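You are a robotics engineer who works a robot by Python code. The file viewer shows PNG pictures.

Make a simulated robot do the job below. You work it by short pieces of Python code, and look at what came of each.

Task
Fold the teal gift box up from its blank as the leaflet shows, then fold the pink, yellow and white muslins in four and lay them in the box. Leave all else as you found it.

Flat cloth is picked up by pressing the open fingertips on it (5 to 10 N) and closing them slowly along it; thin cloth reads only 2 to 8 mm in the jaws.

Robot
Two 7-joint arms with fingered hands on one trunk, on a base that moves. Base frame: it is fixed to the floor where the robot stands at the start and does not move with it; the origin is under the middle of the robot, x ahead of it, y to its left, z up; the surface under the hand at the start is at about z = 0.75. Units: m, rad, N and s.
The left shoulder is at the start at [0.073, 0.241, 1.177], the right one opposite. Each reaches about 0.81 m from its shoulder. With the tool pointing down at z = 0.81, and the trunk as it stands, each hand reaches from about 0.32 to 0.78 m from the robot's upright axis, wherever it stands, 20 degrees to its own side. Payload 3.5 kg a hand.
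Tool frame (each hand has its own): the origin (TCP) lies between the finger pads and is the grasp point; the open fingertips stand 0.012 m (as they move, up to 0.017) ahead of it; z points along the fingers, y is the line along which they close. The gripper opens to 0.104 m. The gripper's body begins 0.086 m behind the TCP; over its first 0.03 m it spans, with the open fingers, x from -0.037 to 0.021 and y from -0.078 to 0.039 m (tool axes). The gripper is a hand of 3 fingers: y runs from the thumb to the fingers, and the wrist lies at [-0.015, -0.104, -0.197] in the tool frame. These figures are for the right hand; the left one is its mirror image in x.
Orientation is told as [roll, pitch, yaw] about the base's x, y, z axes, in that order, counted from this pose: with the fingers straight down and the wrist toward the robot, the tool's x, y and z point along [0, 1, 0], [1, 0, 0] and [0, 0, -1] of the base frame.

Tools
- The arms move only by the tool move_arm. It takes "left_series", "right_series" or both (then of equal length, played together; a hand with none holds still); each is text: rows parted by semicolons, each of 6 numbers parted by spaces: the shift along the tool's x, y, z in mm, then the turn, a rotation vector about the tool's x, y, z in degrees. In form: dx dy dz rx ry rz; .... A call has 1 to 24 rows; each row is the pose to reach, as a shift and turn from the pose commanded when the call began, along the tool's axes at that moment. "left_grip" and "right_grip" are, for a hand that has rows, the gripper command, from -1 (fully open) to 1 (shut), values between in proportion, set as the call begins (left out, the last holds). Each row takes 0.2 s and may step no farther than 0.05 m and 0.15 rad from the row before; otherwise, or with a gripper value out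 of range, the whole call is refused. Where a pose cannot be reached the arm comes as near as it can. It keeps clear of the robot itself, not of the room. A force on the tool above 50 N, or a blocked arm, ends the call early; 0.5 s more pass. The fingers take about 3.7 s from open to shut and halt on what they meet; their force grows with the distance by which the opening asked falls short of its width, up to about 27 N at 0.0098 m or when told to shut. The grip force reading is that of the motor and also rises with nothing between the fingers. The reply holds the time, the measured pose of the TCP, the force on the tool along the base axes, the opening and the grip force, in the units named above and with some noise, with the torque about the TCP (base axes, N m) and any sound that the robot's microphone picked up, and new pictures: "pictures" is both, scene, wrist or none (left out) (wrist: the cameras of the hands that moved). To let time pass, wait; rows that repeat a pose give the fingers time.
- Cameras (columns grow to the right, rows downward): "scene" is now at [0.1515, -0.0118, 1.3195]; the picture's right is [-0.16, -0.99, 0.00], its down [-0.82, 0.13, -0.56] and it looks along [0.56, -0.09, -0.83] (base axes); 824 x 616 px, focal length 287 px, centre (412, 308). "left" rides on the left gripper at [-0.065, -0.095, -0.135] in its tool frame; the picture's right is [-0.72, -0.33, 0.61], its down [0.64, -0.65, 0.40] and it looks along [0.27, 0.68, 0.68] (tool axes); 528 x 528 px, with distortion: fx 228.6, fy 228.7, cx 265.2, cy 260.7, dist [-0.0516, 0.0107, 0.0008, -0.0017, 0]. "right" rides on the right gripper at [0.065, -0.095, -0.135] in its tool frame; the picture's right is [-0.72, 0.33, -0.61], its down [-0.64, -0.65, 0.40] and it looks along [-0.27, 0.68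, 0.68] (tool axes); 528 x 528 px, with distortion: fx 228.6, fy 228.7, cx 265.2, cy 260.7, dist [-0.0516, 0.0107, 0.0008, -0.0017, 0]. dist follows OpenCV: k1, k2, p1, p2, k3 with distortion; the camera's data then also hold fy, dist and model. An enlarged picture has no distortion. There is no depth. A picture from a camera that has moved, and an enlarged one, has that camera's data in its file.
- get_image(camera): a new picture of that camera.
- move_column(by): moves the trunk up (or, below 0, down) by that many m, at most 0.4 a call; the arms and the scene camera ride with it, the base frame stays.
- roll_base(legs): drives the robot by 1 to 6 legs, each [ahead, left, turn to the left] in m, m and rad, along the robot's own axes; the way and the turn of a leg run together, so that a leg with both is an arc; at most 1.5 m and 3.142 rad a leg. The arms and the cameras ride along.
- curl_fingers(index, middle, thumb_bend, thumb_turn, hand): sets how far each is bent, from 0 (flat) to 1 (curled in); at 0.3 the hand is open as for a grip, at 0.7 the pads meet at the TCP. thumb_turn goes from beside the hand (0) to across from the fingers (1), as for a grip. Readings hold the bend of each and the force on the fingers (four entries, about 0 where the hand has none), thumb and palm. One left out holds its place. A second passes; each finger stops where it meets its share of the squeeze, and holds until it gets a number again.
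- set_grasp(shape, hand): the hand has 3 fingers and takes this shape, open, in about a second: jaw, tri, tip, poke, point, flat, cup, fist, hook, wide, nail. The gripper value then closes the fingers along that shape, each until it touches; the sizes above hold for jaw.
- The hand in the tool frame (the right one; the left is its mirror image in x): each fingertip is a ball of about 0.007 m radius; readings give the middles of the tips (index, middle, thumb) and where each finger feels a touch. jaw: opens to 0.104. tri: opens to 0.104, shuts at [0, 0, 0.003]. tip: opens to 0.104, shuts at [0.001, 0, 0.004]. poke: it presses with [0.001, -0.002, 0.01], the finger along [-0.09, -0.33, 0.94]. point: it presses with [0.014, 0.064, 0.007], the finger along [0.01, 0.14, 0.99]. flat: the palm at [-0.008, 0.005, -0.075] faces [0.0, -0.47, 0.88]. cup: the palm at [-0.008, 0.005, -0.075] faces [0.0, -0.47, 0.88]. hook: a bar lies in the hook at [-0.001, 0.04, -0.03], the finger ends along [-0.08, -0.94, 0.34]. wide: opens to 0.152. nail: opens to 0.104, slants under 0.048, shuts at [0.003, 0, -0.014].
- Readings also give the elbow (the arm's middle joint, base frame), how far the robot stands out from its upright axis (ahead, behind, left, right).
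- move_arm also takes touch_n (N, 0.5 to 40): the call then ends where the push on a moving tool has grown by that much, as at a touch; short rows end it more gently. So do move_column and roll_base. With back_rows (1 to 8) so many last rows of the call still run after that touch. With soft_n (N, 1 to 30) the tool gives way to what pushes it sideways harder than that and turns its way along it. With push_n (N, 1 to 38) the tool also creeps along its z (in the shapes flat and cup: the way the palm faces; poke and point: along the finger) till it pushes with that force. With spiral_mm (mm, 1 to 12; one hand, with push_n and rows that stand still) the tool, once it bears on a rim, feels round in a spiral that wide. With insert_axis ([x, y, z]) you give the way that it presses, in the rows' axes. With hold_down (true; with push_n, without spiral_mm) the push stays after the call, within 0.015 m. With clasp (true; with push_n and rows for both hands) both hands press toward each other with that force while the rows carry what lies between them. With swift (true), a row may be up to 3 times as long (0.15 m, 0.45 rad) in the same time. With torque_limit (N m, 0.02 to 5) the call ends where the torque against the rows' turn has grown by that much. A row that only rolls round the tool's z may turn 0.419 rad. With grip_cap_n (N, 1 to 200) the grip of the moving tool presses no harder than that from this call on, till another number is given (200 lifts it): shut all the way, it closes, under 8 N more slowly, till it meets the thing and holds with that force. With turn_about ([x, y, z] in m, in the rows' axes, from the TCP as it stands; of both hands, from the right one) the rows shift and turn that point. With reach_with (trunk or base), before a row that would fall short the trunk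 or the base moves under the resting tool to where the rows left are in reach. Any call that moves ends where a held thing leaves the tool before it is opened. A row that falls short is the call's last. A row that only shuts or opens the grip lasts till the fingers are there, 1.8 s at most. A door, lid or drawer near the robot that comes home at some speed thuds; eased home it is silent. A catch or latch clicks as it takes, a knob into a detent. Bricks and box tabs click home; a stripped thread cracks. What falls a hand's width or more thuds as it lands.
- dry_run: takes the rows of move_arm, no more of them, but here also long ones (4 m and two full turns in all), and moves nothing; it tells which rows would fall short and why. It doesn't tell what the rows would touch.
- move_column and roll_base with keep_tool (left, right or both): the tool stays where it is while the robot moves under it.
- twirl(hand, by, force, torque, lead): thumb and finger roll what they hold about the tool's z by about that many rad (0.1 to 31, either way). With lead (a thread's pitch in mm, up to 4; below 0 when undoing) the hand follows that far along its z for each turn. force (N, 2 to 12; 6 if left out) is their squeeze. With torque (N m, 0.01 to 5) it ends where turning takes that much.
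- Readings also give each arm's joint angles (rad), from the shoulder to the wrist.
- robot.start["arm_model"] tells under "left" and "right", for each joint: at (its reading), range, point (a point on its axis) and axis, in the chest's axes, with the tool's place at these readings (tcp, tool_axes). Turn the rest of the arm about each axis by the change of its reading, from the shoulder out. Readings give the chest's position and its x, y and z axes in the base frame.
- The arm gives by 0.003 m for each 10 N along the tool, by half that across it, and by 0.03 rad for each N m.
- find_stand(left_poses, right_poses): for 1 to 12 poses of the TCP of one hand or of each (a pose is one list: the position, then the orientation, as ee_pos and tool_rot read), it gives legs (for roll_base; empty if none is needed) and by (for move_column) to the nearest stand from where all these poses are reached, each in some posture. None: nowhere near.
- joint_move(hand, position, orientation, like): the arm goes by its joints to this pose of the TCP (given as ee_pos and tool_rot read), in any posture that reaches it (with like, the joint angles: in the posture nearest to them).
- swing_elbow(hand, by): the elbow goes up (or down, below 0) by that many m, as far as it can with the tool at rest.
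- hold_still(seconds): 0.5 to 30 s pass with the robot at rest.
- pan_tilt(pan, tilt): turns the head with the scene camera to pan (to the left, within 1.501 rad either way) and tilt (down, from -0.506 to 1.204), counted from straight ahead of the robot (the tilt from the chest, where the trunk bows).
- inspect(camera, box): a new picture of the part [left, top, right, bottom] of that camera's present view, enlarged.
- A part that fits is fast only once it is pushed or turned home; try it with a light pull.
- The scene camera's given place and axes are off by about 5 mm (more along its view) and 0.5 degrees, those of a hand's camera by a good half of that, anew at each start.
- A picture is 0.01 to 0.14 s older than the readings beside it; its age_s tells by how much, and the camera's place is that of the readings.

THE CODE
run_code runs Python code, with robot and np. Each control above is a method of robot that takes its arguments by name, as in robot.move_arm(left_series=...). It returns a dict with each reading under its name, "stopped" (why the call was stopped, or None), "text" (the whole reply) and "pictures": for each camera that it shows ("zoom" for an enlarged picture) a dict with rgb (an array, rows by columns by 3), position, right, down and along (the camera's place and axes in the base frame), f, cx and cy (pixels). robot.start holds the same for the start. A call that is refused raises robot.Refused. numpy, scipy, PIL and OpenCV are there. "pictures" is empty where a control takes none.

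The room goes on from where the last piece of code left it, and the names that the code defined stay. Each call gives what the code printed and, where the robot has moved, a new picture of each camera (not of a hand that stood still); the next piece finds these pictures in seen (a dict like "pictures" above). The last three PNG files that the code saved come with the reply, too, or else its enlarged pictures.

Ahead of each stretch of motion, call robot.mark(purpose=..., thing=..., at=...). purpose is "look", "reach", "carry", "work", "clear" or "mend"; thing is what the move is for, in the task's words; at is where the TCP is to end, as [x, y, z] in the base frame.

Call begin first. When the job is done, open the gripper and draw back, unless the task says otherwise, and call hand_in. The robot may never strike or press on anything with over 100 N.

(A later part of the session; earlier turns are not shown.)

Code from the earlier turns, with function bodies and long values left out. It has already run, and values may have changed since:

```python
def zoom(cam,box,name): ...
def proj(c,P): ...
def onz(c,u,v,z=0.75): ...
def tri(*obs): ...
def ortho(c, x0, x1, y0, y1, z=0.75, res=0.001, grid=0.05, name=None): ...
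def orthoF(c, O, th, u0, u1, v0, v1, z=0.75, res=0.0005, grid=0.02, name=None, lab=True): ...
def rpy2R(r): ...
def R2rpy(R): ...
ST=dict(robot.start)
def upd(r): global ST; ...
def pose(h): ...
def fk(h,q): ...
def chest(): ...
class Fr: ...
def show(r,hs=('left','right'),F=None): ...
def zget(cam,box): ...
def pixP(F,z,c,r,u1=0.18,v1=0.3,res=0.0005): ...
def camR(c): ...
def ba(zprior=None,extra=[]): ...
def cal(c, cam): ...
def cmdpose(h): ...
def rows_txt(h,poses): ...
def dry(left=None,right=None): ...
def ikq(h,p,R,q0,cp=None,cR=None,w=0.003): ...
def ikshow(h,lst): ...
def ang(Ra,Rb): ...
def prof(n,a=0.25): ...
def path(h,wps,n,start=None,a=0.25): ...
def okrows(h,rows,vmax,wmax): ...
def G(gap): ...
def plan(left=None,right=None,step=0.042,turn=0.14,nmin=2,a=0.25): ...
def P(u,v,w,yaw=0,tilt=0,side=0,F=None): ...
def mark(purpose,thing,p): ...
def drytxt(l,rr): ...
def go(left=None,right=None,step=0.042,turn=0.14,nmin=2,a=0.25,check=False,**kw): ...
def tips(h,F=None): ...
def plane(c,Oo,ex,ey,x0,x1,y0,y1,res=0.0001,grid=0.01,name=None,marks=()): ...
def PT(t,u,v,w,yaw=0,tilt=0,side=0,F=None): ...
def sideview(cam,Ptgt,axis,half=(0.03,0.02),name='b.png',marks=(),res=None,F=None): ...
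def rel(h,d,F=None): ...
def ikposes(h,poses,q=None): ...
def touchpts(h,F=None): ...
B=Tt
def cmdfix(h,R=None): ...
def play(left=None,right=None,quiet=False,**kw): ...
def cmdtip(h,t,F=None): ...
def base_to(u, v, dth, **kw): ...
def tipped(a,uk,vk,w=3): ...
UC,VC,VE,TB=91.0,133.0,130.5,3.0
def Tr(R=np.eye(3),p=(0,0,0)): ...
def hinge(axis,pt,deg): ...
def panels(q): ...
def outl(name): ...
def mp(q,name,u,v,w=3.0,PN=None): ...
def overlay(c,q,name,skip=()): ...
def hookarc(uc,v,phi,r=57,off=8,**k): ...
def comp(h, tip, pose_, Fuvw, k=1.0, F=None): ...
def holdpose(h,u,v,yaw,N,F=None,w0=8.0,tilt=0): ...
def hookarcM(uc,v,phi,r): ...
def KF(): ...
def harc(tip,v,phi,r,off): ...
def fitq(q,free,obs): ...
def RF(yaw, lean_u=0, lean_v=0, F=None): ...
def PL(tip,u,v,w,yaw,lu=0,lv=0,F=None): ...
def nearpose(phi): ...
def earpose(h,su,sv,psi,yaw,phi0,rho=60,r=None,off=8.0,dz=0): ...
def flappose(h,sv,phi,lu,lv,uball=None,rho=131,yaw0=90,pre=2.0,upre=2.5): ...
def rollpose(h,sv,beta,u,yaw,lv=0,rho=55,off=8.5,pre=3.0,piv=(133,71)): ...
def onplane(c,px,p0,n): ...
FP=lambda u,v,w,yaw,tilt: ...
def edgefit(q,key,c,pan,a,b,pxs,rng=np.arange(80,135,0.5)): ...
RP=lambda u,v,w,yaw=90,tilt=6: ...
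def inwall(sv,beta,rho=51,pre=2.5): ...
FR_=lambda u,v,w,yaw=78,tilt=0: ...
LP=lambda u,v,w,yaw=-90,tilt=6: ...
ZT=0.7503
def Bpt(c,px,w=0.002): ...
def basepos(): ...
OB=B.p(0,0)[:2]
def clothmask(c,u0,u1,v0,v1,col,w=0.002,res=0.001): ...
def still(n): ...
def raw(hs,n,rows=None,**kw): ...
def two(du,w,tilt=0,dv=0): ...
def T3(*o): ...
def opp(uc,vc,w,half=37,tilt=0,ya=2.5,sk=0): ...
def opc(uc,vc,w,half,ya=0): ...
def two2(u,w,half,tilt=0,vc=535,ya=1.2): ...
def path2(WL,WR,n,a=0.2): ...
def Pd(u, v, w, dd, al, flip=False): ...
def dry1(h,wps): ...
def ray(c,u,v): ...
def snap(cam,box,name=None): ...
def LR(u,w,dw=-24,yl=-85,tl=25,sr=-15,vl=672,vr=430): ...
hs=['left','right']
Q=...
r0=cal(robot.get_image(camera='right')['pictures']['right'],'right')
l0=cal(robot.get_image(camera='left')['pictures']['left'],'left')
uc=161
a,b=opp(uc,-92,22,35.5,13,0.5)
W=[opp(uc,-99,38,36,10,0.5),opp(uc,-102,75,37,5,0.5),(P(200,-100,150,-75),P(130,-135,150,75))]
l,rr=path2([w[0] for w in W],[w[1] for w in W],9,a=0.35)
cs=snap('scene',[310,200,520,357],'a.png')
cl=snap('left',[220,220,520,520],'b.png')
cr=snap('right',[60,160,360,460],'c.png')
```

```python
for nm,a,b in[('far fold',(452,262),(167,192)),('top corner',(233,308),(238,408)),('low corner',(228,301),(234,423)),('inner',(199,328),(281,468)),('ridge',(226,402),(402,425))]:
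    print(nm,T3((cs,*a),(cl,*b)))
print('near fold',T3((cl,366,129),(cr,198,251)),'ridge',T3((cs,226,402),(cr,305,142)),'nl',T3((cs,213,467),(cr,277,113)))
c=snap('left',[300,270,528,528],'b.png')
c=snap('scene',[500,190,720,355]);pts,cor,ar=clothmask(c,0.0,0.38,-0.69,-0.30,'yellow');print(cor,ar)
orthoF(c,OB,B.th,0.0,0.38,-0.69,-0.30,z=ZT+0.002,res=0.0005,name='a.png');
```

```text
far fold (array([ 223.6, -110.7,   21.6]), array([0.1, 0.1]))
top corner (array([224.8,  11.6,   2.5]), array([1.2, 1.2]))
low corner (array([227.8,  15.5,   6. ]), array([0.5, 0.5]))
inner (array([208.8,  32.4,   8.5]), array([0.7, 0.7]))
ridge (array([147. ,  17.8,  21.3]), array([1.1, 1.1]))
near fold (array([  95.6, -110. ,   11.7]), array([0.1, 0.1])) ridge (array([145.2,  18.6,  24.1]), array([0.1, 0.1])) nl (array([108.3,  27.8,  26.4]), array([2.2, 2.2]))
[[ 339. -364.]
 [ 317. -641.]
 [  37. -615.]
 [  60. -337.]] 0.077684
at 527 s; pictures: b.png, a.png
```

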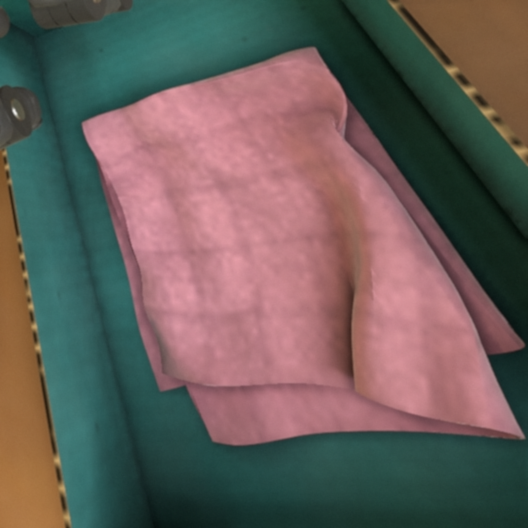

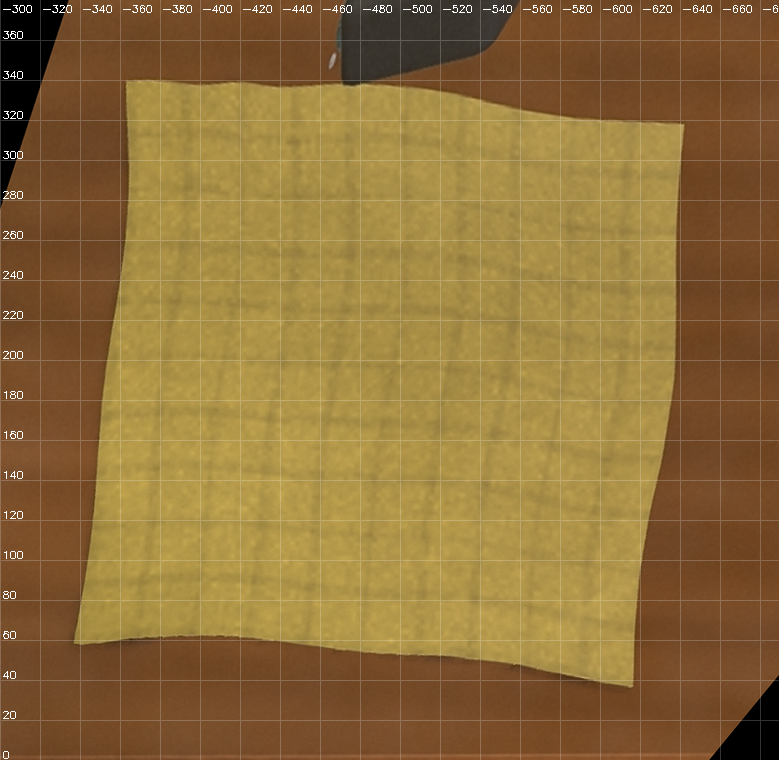

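```python
mark('reach','yellow muslin',P(180,-609,12,-5))
r=base_to(0,-482,0);show(r);print(basepos())
for h in hs: cmdfix(h,pose(h)[1])
c=snap('scene',[290,190,530,370],'b.png')
orthoF(c,OB,B.th,0.0,0.38,-0.69,-0.30,z=ZT+0.002,res=0.0005,name='a.png');
```

```text
t 530.2 stopped: None
  left uvw [ 202.9 -576.1  150.6] yaw/tilt/side [-74.5  -0.2  -0.1] F(uvw) [ 0.7  0.4 -0.4] gap 0.0254 gf 0.0 ff [0.0, 0.0, 0.1, 0.0, 0.0, 0.1] elb [0.196, -0.207, 1.074]
  right uvw [ 132.8 -611.7  150. ] yaw/tilt/side [75.4  0.1 -0.1] F(uvw) [0.3 0.4 0.7] gap 0.0232 gf 0.2 ff [0.0, 0.0, 0.1, 0.0, 0.0, 0.0] elb [-0.1, -0.83, 1.101]
[-381.4743 -491.6234]
at 530 s; pictures: scene, right, left, b.png, a.png
```

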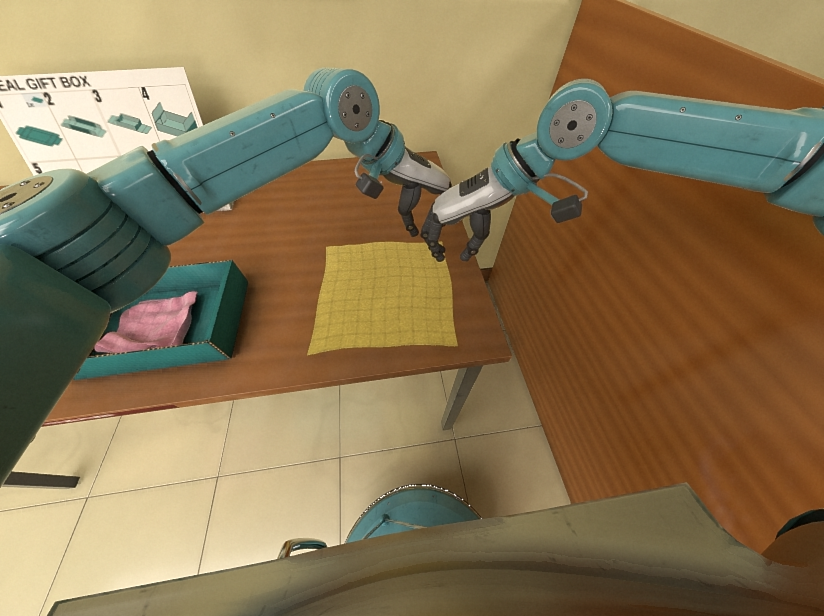

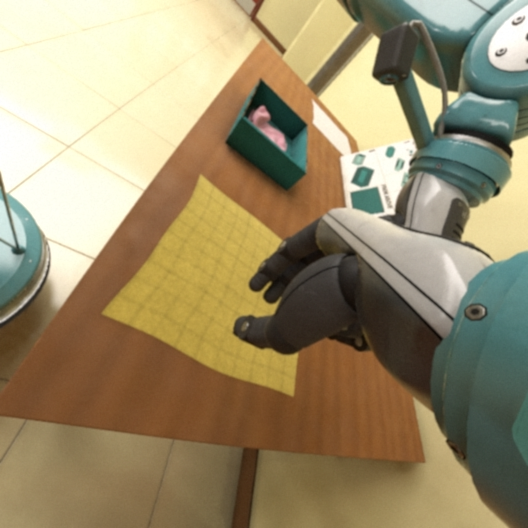

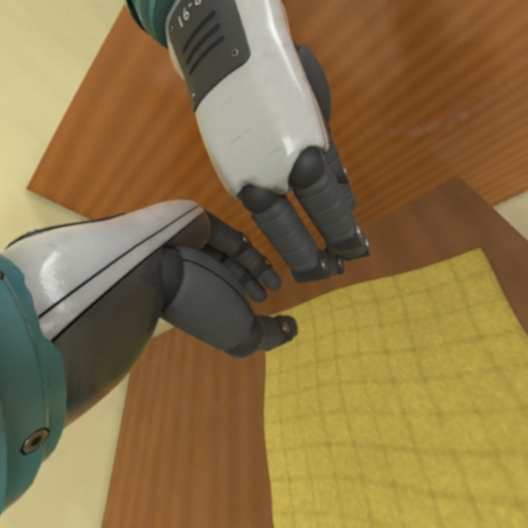

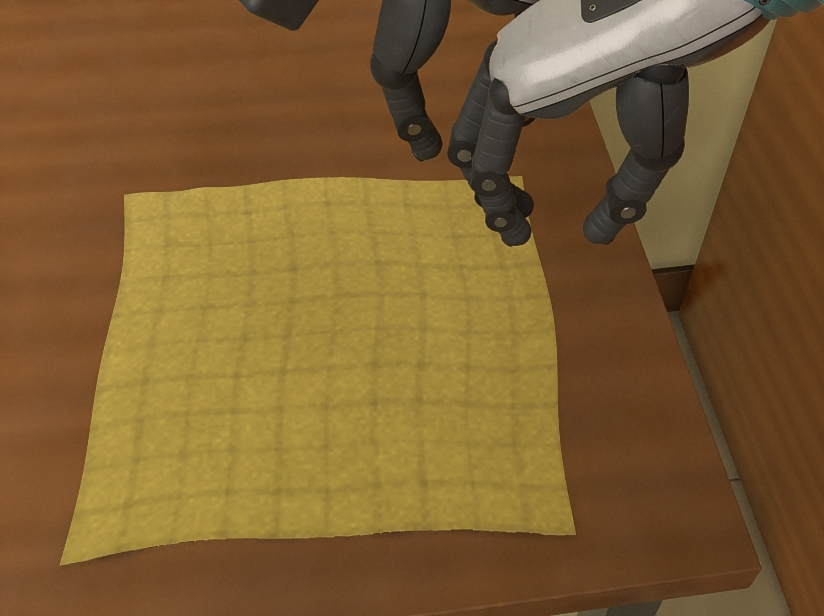

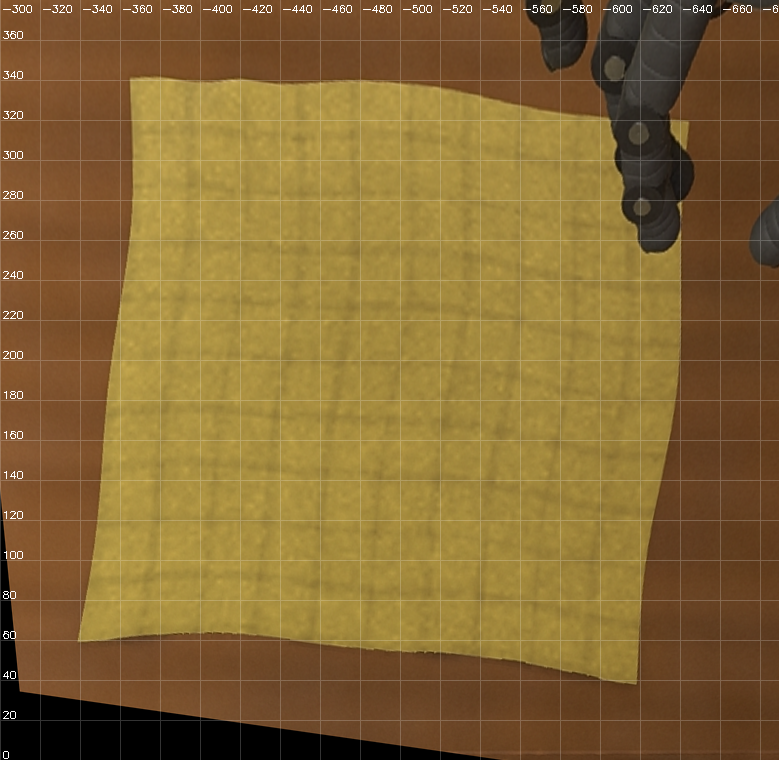

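```python
s0=cal(robot.get_image(camera='scene')['pictures']['scene'],'scene')
print('wall',[np.round(B.inv(onz(s0,*p,0.0))*1000) for p in[(490,280),(572,503)]])
gL=(201,-383);gR=(181,-611);yaw=-5
pl,pr=two(0,24)
WL=[P(205,-470,125,-45),P(202,-392,65,-12),pl];WR=[P(145,-615,125,48),P(176,-612,65,5),pr]
l,rr=path2(WL,WR,14,a=0.3)
print(okrows('left',l,.05,.15),okrows('right',rr,.05,.15),drytxt(l,rr)[:100])
assert 'every row is in reach' in drytxt(l,rr)
r=play(l,rr,left_grip=G(0.05),right_grip=G(0.05))
print(tips('left').round(),tips('right').round(),[np.round(B.inv(np.array(ST[h+'_elbow']))*1000) for h in hs])
cs=snap('scene',[280,200,500,365],'a.png')
```

```text
wall [array([  768., -1068.,  -750.]), array([ -269., -1059.,  -750.])]
True True every row is in reach
left fingertips at the last pose, as now bent (base frame): [[0.338, -0.405, 0
t 533.5 stopped: None
  left uvw [ 201.  -383.5   23.4] yaw/tilt/side [-5.3 -0.  -0.3] F(uvw) [ 0.7  0.  -0.1] gap 0.049 gf 0.0 ff [0.0, 0.0, 0.0, 0.0, 0.0, 0.0] elb [0.198, -0.06, 1.016]
  right uvw [ 181.9 -610.9   24.4] yaw/tilt/side [-5.  -0.1  0. ] F(uvw) [0.5 0.1 0.6] gap 0.0496 gf 0.0 ff [0.1, 0.1, 0.0, 0.1, 0.0, 0.0] elb [-0.042, -0.783, 1.041]
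  > left joints allow a turn about the tool's z of: [2.094, -2.094]
  > right joints allow a turn about the tool's z of: [2.443, -0.873]
[[ 232. -392.   19.]
 [ 234. -376.   20.]
 [ 168. -380.   20.]] [[ 215. -608.   20.]
 [ 212. -624.   20.]
 [ 149. -608.   21.]] [array([ -27., -112.,  266.]), array([ -13., -873.,  291.])]
at 534 s; pictures: scene, right, left, a.png
```

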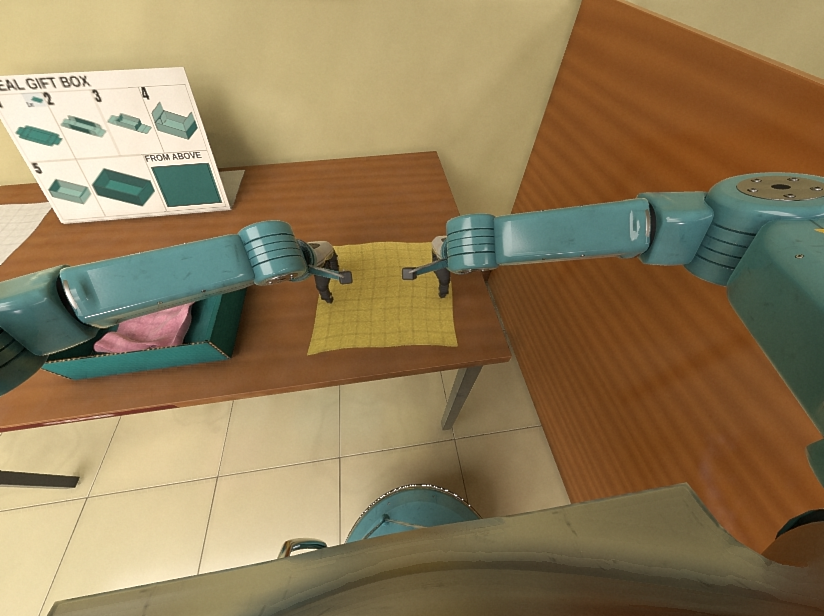

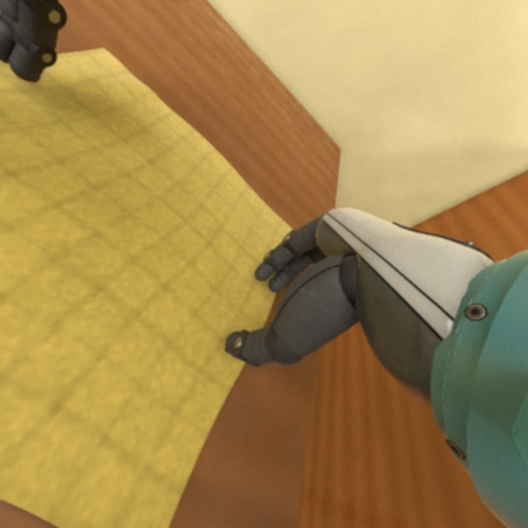

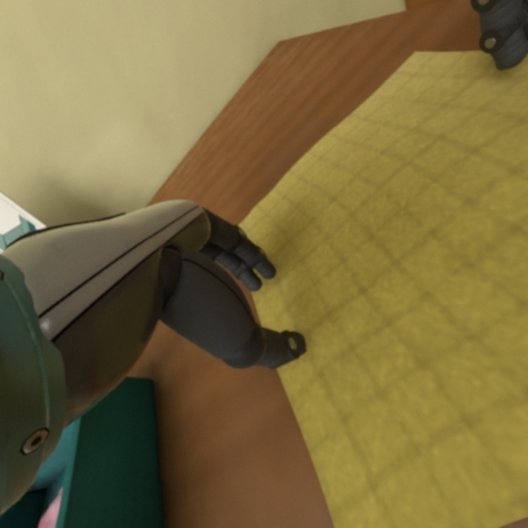

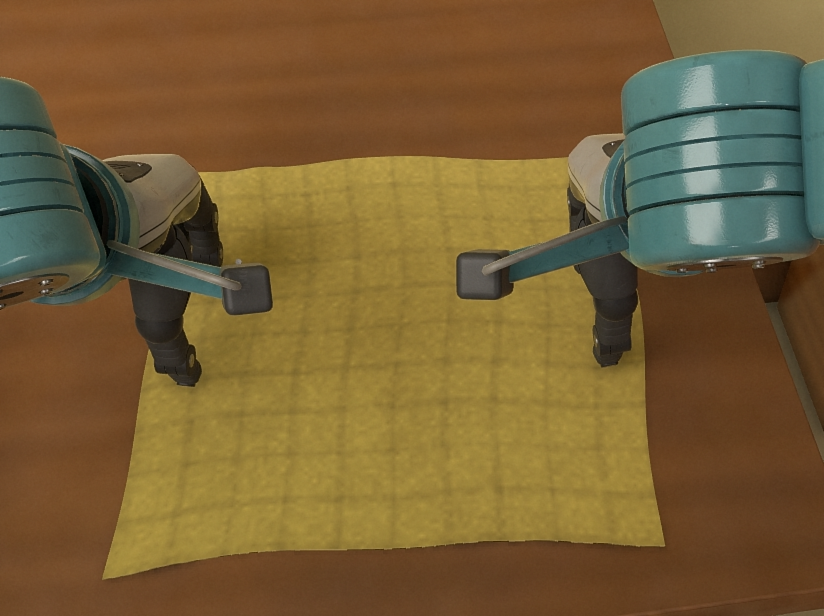

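```python
mark('work','yellow muslin',two2(107,18,113,18,-497,0)[1])
r=raw(hs,5,rows='0 0 4 0 0 0;0 0 8 0 0 0;0 0 10 0 0 0;0 0 10 0 0 0;0 0 10 0 0 0',push_n=8)
r=raw(hs,2,push_n=8,left_grip=1,right_grip=1,grip_cap_n=7)
print(tips('left').round(),tips('right').round())
cs=snap('scene',[280,200,500,365],'a.png');cl=snap('left',[220,160,460,400],'b.png');cr=snap('right',[68,160,308,400],'c.png')
```

```text
t 535.1 stopped: None
  left uvw [ 201.4 -383.8   12.2] yaw/tilt/side [-5.2  0.1 -0.3] F(uvw) [ 0.5  1.3 10.1] gap 0.0496 gf 0.1 ff [0.0, 0.0, 0.1, 0.0, 0.0, 0.1] elb [0.196, -0.062, 1.009]
  right uvw [ 181.8 -610.5   11.9] yaw/tilt/side [-4.9  0.2  0.2] F(uvw) [ 0.6  0.5 10.4] gap 0.0502 gf 0.1 ff [0.0, 0.0, 0.0, 0.0, 0.1, 0.0] elb [-0.042, -0.781, 1.032]
  > left_mean force: [0.97, 0.96, 11.25]
  > right_mean force: [0.25, -0.04, 10.93]
  > left joints allow a turn about the tool's z of: [2.094, -2.094]
  > right joints allow a turn about the tool's z of: [2.269, -0.873]
t 538.2 stopped: None
  left uvw [ 201.3 -384.2   11.6] yaw/tilt/side [-5.3  0.1 -0.4] F(uvw) [-1.2  0.9  8.9] gap 0.0015 gf 6.4 ff [0.0, 0.0, 0.0, 0.1, 1.9, 0.0] elb [0.196, -0.062, 1.009]
  right uvw [ 181.6 -610.3   11.8] yaw/tilt/side [-4.8  0.1  0.2] F(uvw) [0.1 1.3 7.1] gap 0.0006 gf 6.9 ff [0.1, 0.0, 0.0, 0.0, 0.0, 0.1] elb [-0.043, -0.781, 1.032]
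  > left_mean force: [-1.09, 1.27, 8.66]
  > left_touch: [-, -, [-0.004, -0.0197, 0.0124]]
  > right_mean force: [0.15, 1.29, 7.73]
  > left joints allow a turn about the tool's z of: [2.094, -2.094]
  > right joints allow a turn about the tool's z of: [2.269, -0.873]
[[ 198. -390.   10.]
 [ 201. -373.    9.]
 [ 184. -382.    8.]] [[ 180. -605.    9.]
 [ 181. -621.    9.]
 [ 166. -610.    9.]]
at 538 s; pictures: scene, right, left, a.png, b.png, c.png
```

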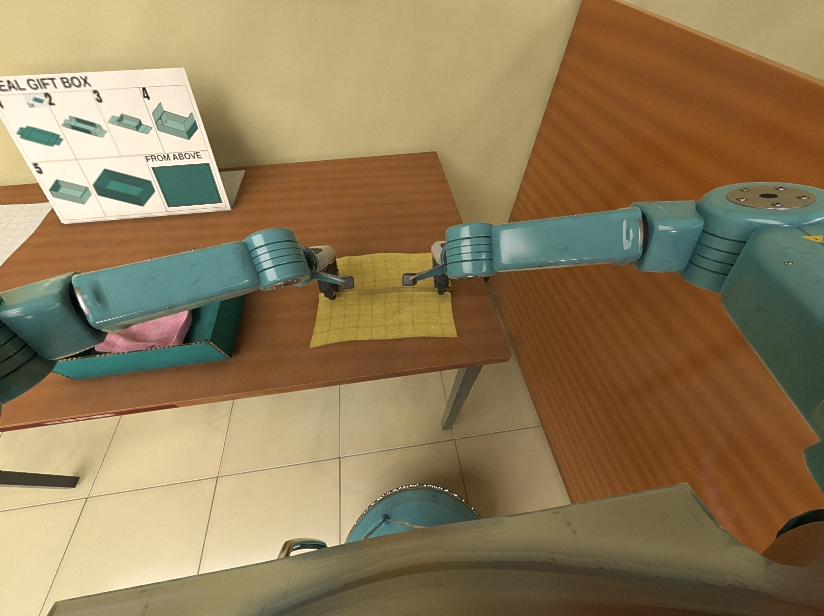

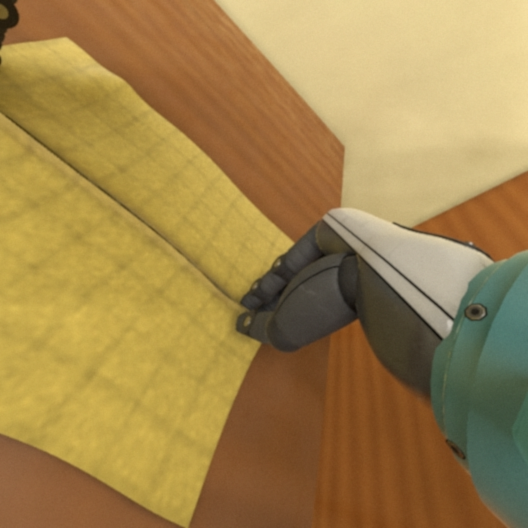

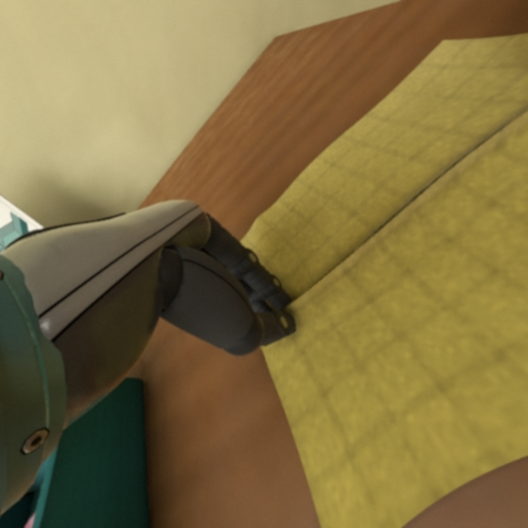

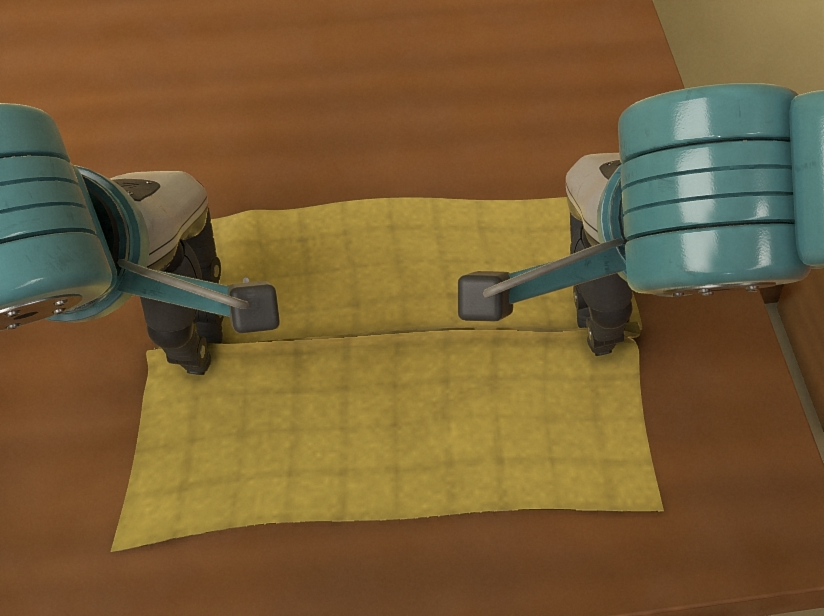

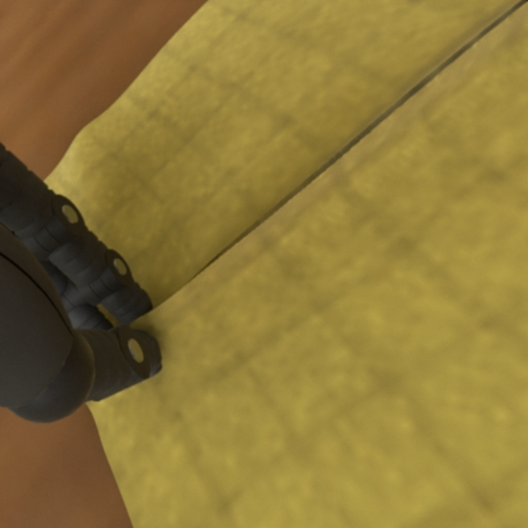

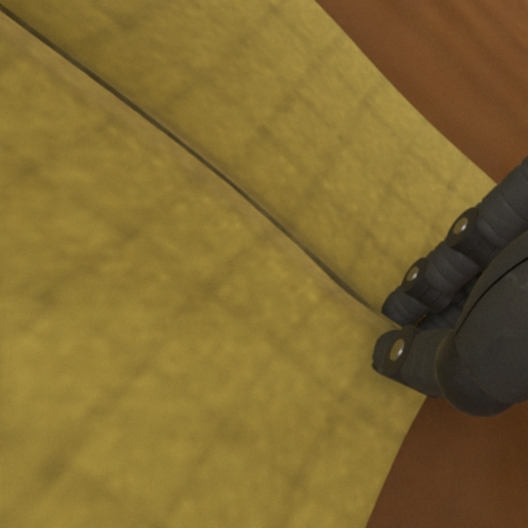

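```python
for h in hs: cmdfix(h,pose(h)[1])
W=[two2(193,35,113.2,0,-497,-5),two2(222,95,112.8,0,-497,-3),two2(280,142,112.5,0,-497,0)]
l,rr=path2([w[0] for w in W],[w[1] for w in W],10,a=0.35)
print(okrows('left',l,.05,.15),okrows('right',rr,.05,.15),drytxt(l,rr)[:100])
assert 'every row is in reach' in drytxt(l,rr)
r=play(l,rr)
cs=snap('scene',[270,150,510,330],'a.png');cl=snap('left',[220,120,528,428],'b.png');cr=snap('right',[0,120,308,428],'c.png')
```

```text
True True every row is in reach
left fingertips at the last pose, as now bent (base frame): [[0.392, -0.424, 0
t 540.7 stopped: None
  left uvw [ 280.4 -385.3  142.4] yaw/tilt/side [-0.  -0.   0.3] F(uvw) [ 0.2 -0.2 -0.9] gap 0.0009 gf 6.9 ff [0.0, 0.0, 0.0, 0.1, 0.0, 0.1] elb [0.212, -0.108, 1.075]
  right uvw [ 281.1 -609.5  142.5] yaw/tilt/side [-0.2 -0.1 -0.3] F(uvw) [0.1 0.  0.5] gap 0.0 gf 7.0 ff [0.0, 0.0, 0.0, 0.1, 0.0, 0.1] elb [-0.015, -0.762, 1.097]
  > left joints allow a turn about the tool's z of: [1.571, -1.396]
  > right joints allow a turn about the tool's z of: [1.396, -1.571]
at 541 s; pictures: scene, right, left, a.png, b.png, c.png
```

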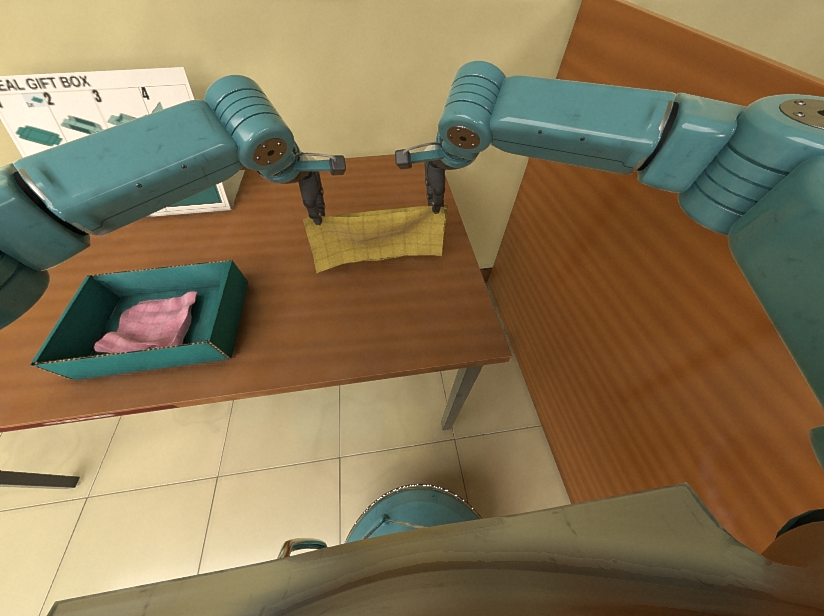

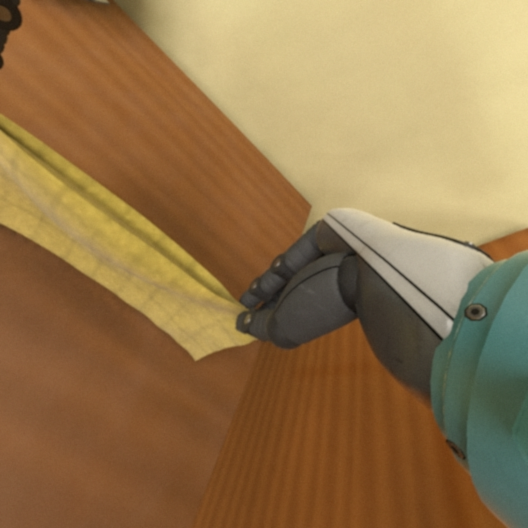

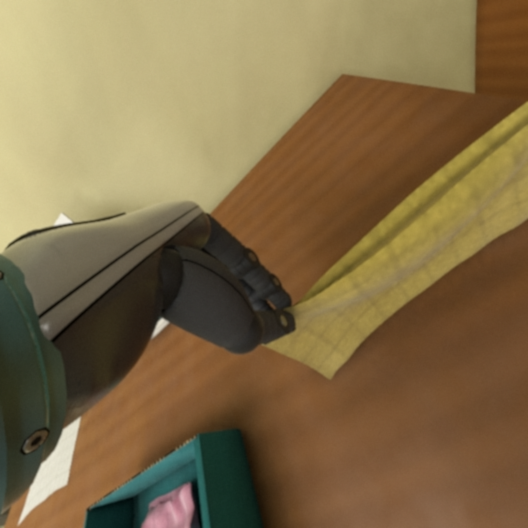

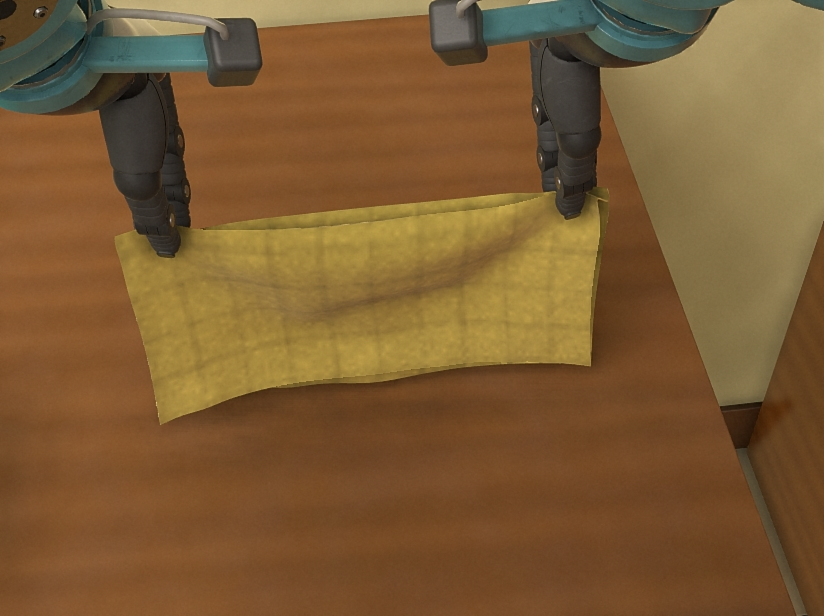

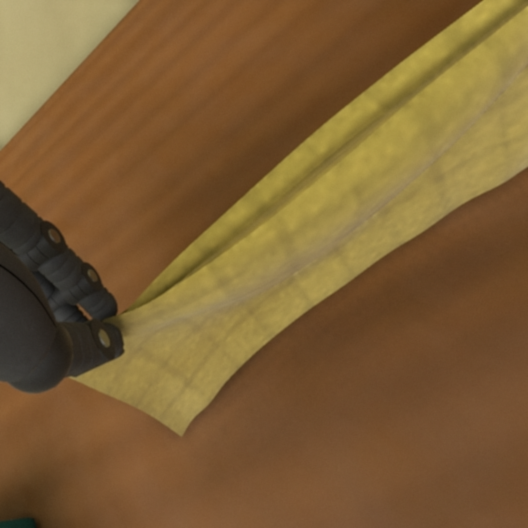

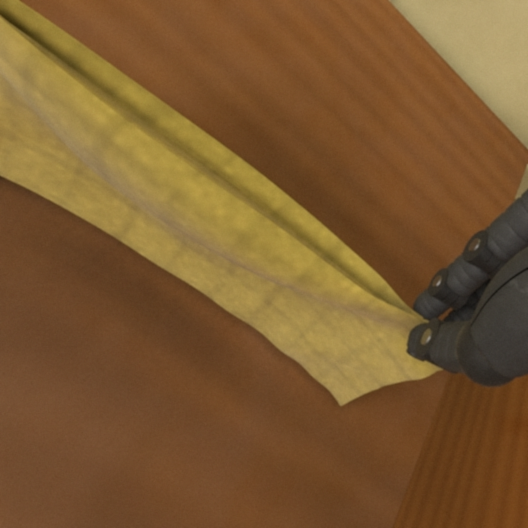

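```python
W=[two2(u,w,113,t,-497,0) for u,w,t in[(260,122,2),(228,102,6),(187,77,11),(145,46,16),(112,20,20)]]
l,rr=path2([w[0] for w in W],[w[1] for w in W],12,a=0.3)
print(okrows('left',l,.05,.15),okrows('right',rr,.05,.15),drytxt(l,rr)[:100])
assert 'every row is in reach' in drytxt(l,rr)
r=play(l,rr)
print(tips('left').round(),tips('right').round())
cs=snap('scene',[270,220,510,400],'a.png');cl=snap('left',[220,100,528,408],'b.png');cr=snap('right',[0,100,308,408],'c.png')
```

```text
True True every row is in reach
left fingertips at the last pose, as now bent (base frame): [[0.236, -0.369, 0
t 544.1 stopped: None
  left uvw [ 112.2 -384.3   19.9] yaw/tilt/side [ 0.2 19.8  0.3] F(uvw) [ 0.1  0.8 -1. ] gap 0.0009 gf 6.7 ff [0.0, 0.1, 0.0, 0.0, 0.1, 0.1] elb [0.178, -0.037, 0.9739]
  right uvw [ 112.3 -609.4   20.3] yaw/tilt/side [-0.1 19.7 -0.4] F(uvw) [0.1 0.3 0.5] gap 0.0 gf 7.4 ff [0.0, 0.0, 0.0, 0.0, 0.1, 0.0] elb [-0.068, -0.792, 1.0]
  > left joints allow a turn about the tool's z of: [1.571, -1.222]
  > right joints allow a turn about the tool's z of: [1.047, -1.571]
[[ 112. -390.   17.]
 [ 112. -373.   17.]
 [  98. -384.   11.]] [[ 113. -603.   18.]
 [ 114. -620.   16.]
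 [  99. -609.   12.]]
at 544 s; pictures: scene, right, left, a.png, b.png, c.png
```

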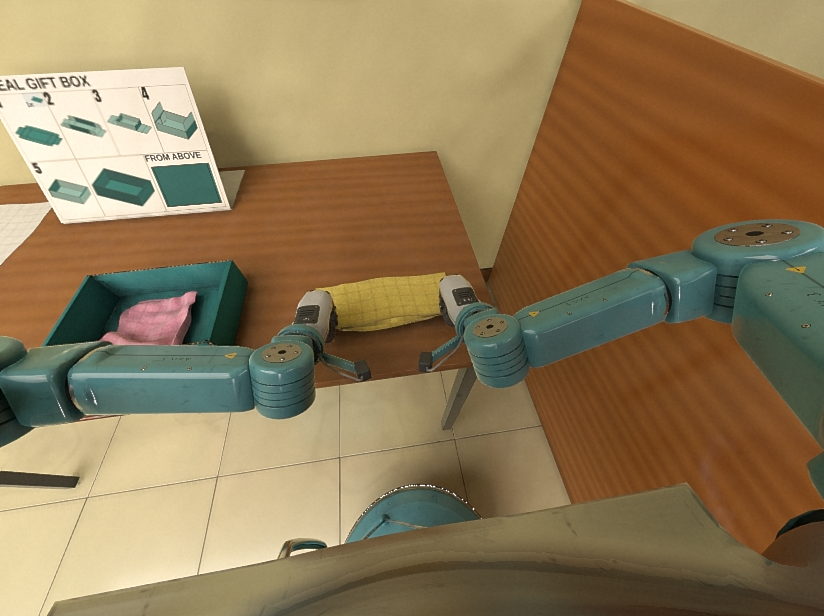

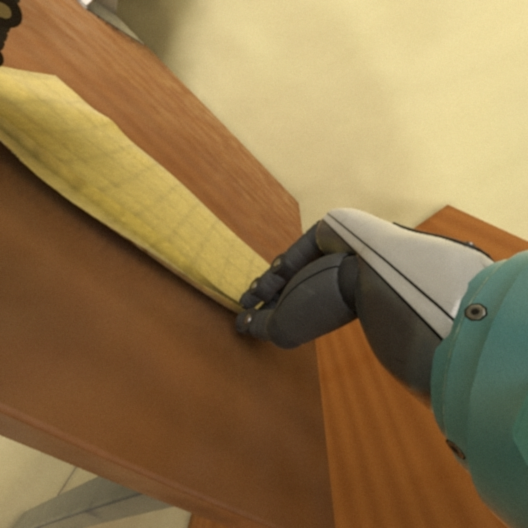

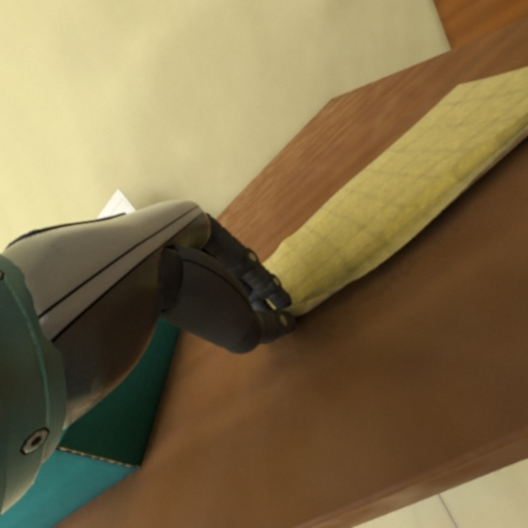

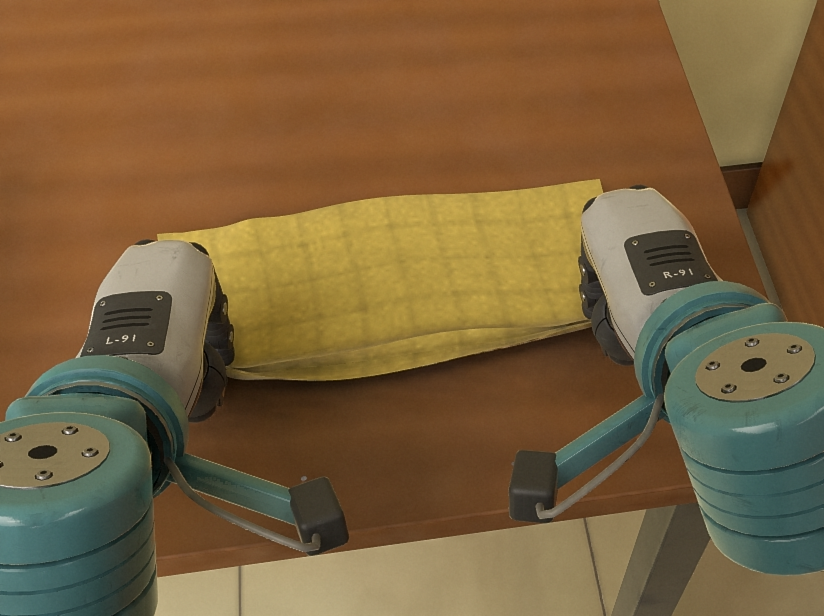

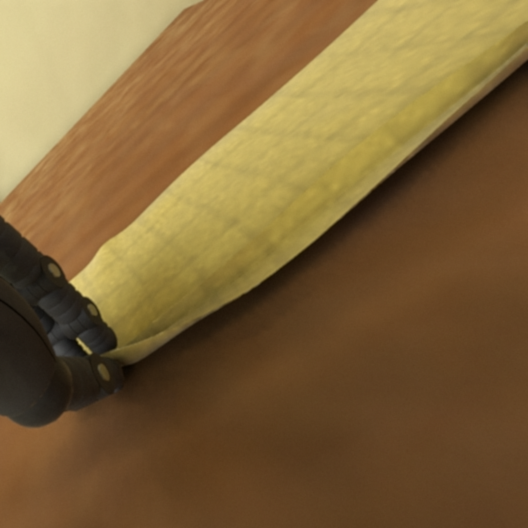

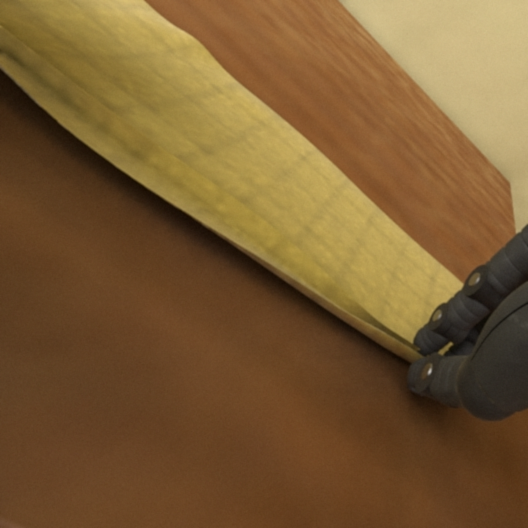

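```python
r=raw(hs,4,left_grip=G(0.026),right_grip=G(0.026))
a,b=two2(100,38,113,18,-497,0)
WL=[a,P(115,-385,75,-10,10),P(175,-395,100,-45,3)];WR=[b,P(102,-608,75,10,10),P(120,-600,100,45,3)]
mark('clear','yellow muslin',WR[-1])
l,rr=path2(WL,WR,10,a=0.3)
print(okrows('left',l,.05,.15),okrows('right',rr,.05,.15),drytxt(l,rr)[:100])
assert 'every row is in reach' in drytxt(l,rr)
r=play(l,rr,left_grip=G(0.05),right_grip=G(0.05))
cs=snap('scene',[290,235,490,385],'b.png');orthoF(cs,OB,B.th,0.06,0.28,-0.66,-0.33,z=ZT+0.005,res=0.0004,name='a.png');
```

```text
t 545.9 stopped: None
  left uvw [ 112.5 -384.3   19.9] yaw/tilt/side [ 0.2 19.8  0.3] F(uvw) [ 0.4  0.4 -1. ] gap 0.0229 gf 0.0 ff [0.1, 0.1, 0.1, 0.1, 0.2, 0.1] elb [0.178, -0.037, 0.975]
  right uvw [ 112.4 -609.5   20.1] yaw/tilt/side [-0.1 19.7 -0.4] F(uvw) [-0.2  0.3  0.2] gap 0.0245 gf 0.0 ff [0.0, 0.0, 0.0, 0.1, 0.0, 0.0] elb [-0.068, -0.792, 1.0]
  > left_mean force: [0.57, 0.5, -0.98]
  > right_mean force: [0.01, 0.13, 0.44]
  > left joints allow a turn about the tool's z of: [1.571, -1.222]
  > right joints allow a turn about the tool's z of: [1.047, -1.571]
True True every row is in reach
left fingertips at the last pose, as now bent (base frame): [[0.298, -0.415, 0
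t 548.4 stopped: None
  left uvw [ 175.1 -395.8  100.5] yaw/tilt/side [-44.6   2.8   0. ] F(uvw) [ 0.   0.5 -1.1] gap 0.0474 gf 0.1 ff [0.0, 0.0, 0.0, 0.0, 0.1, 0.0] elb [0.198, -0.016, 1.083]
  right uvw [ 120.7 -599.4   99. ] yaw/tilt/side [44.7  2.9  0.1] F(uvw) [-0.2  0.2  0.6] gap 0.048 gf 0.1 ff [0.0, 0.0, 0.0, 0.0, 0.0, 0.0] elb [-0.105, -0.833, 1.106]
  > left joints allow a turn about the tool's z of: [2.793, -2.793]
  > right joints allow a turn about the tool's z of: [2.269, -3.316]
at 548 s; pictures: scene, right, left, b.png, a.png
```

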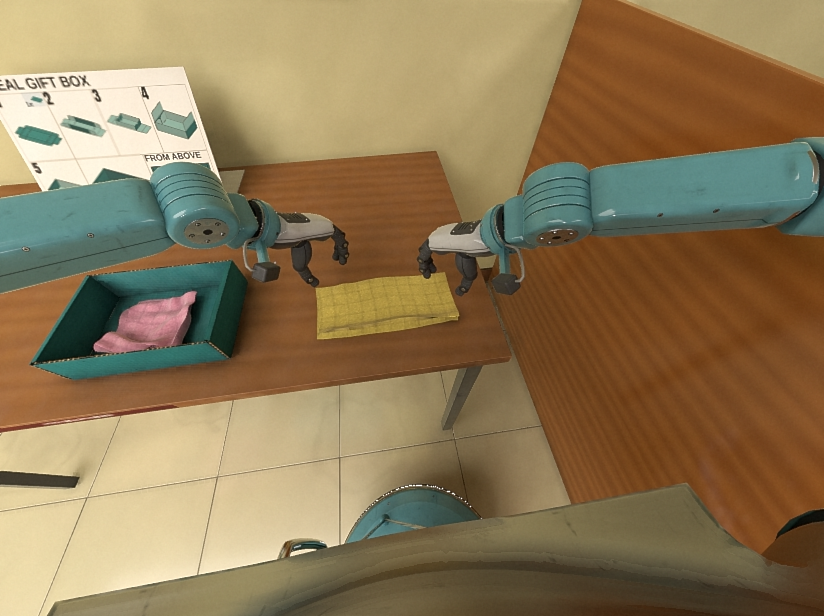

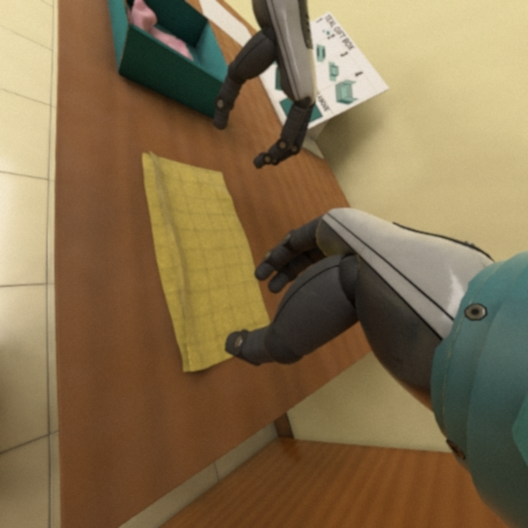

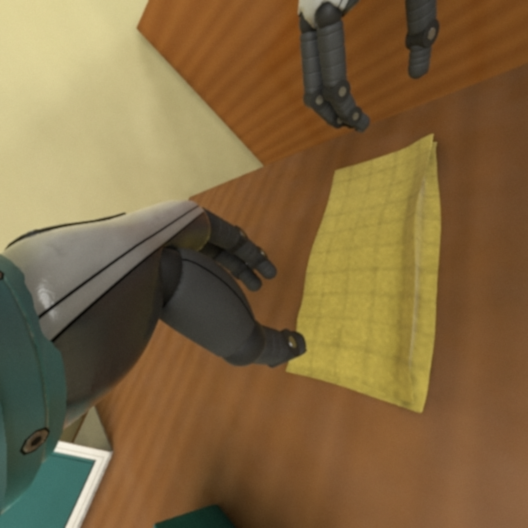

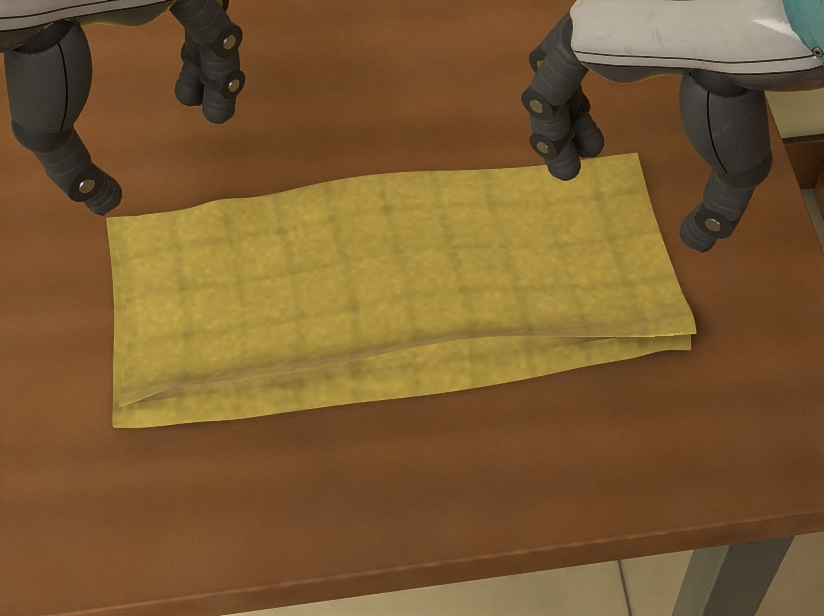

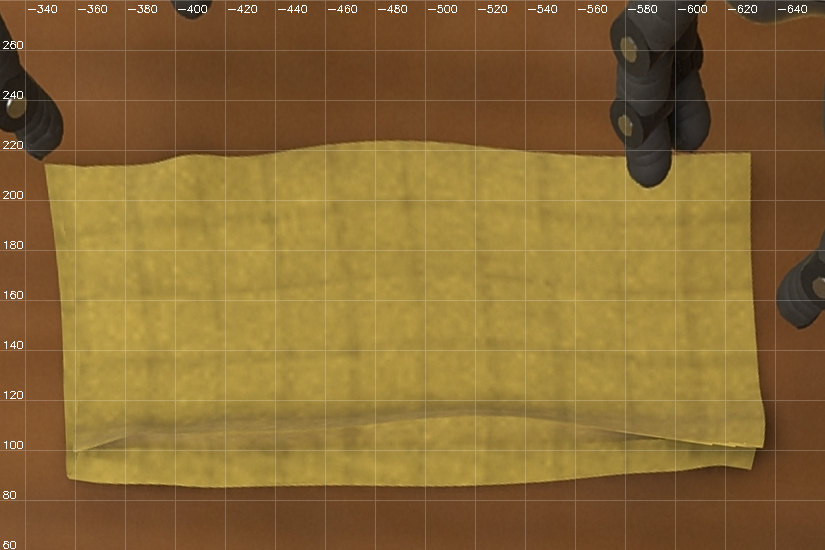

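```python
cl=snap('left',[270,290,450,470],'a.png');cr=snap('right',[140,270,280,410],'b.png');c2=snap('left',[310,110,460,260],'c.png')
```

```text
at 548 s; pictures: a.png, b.png, c.png
```

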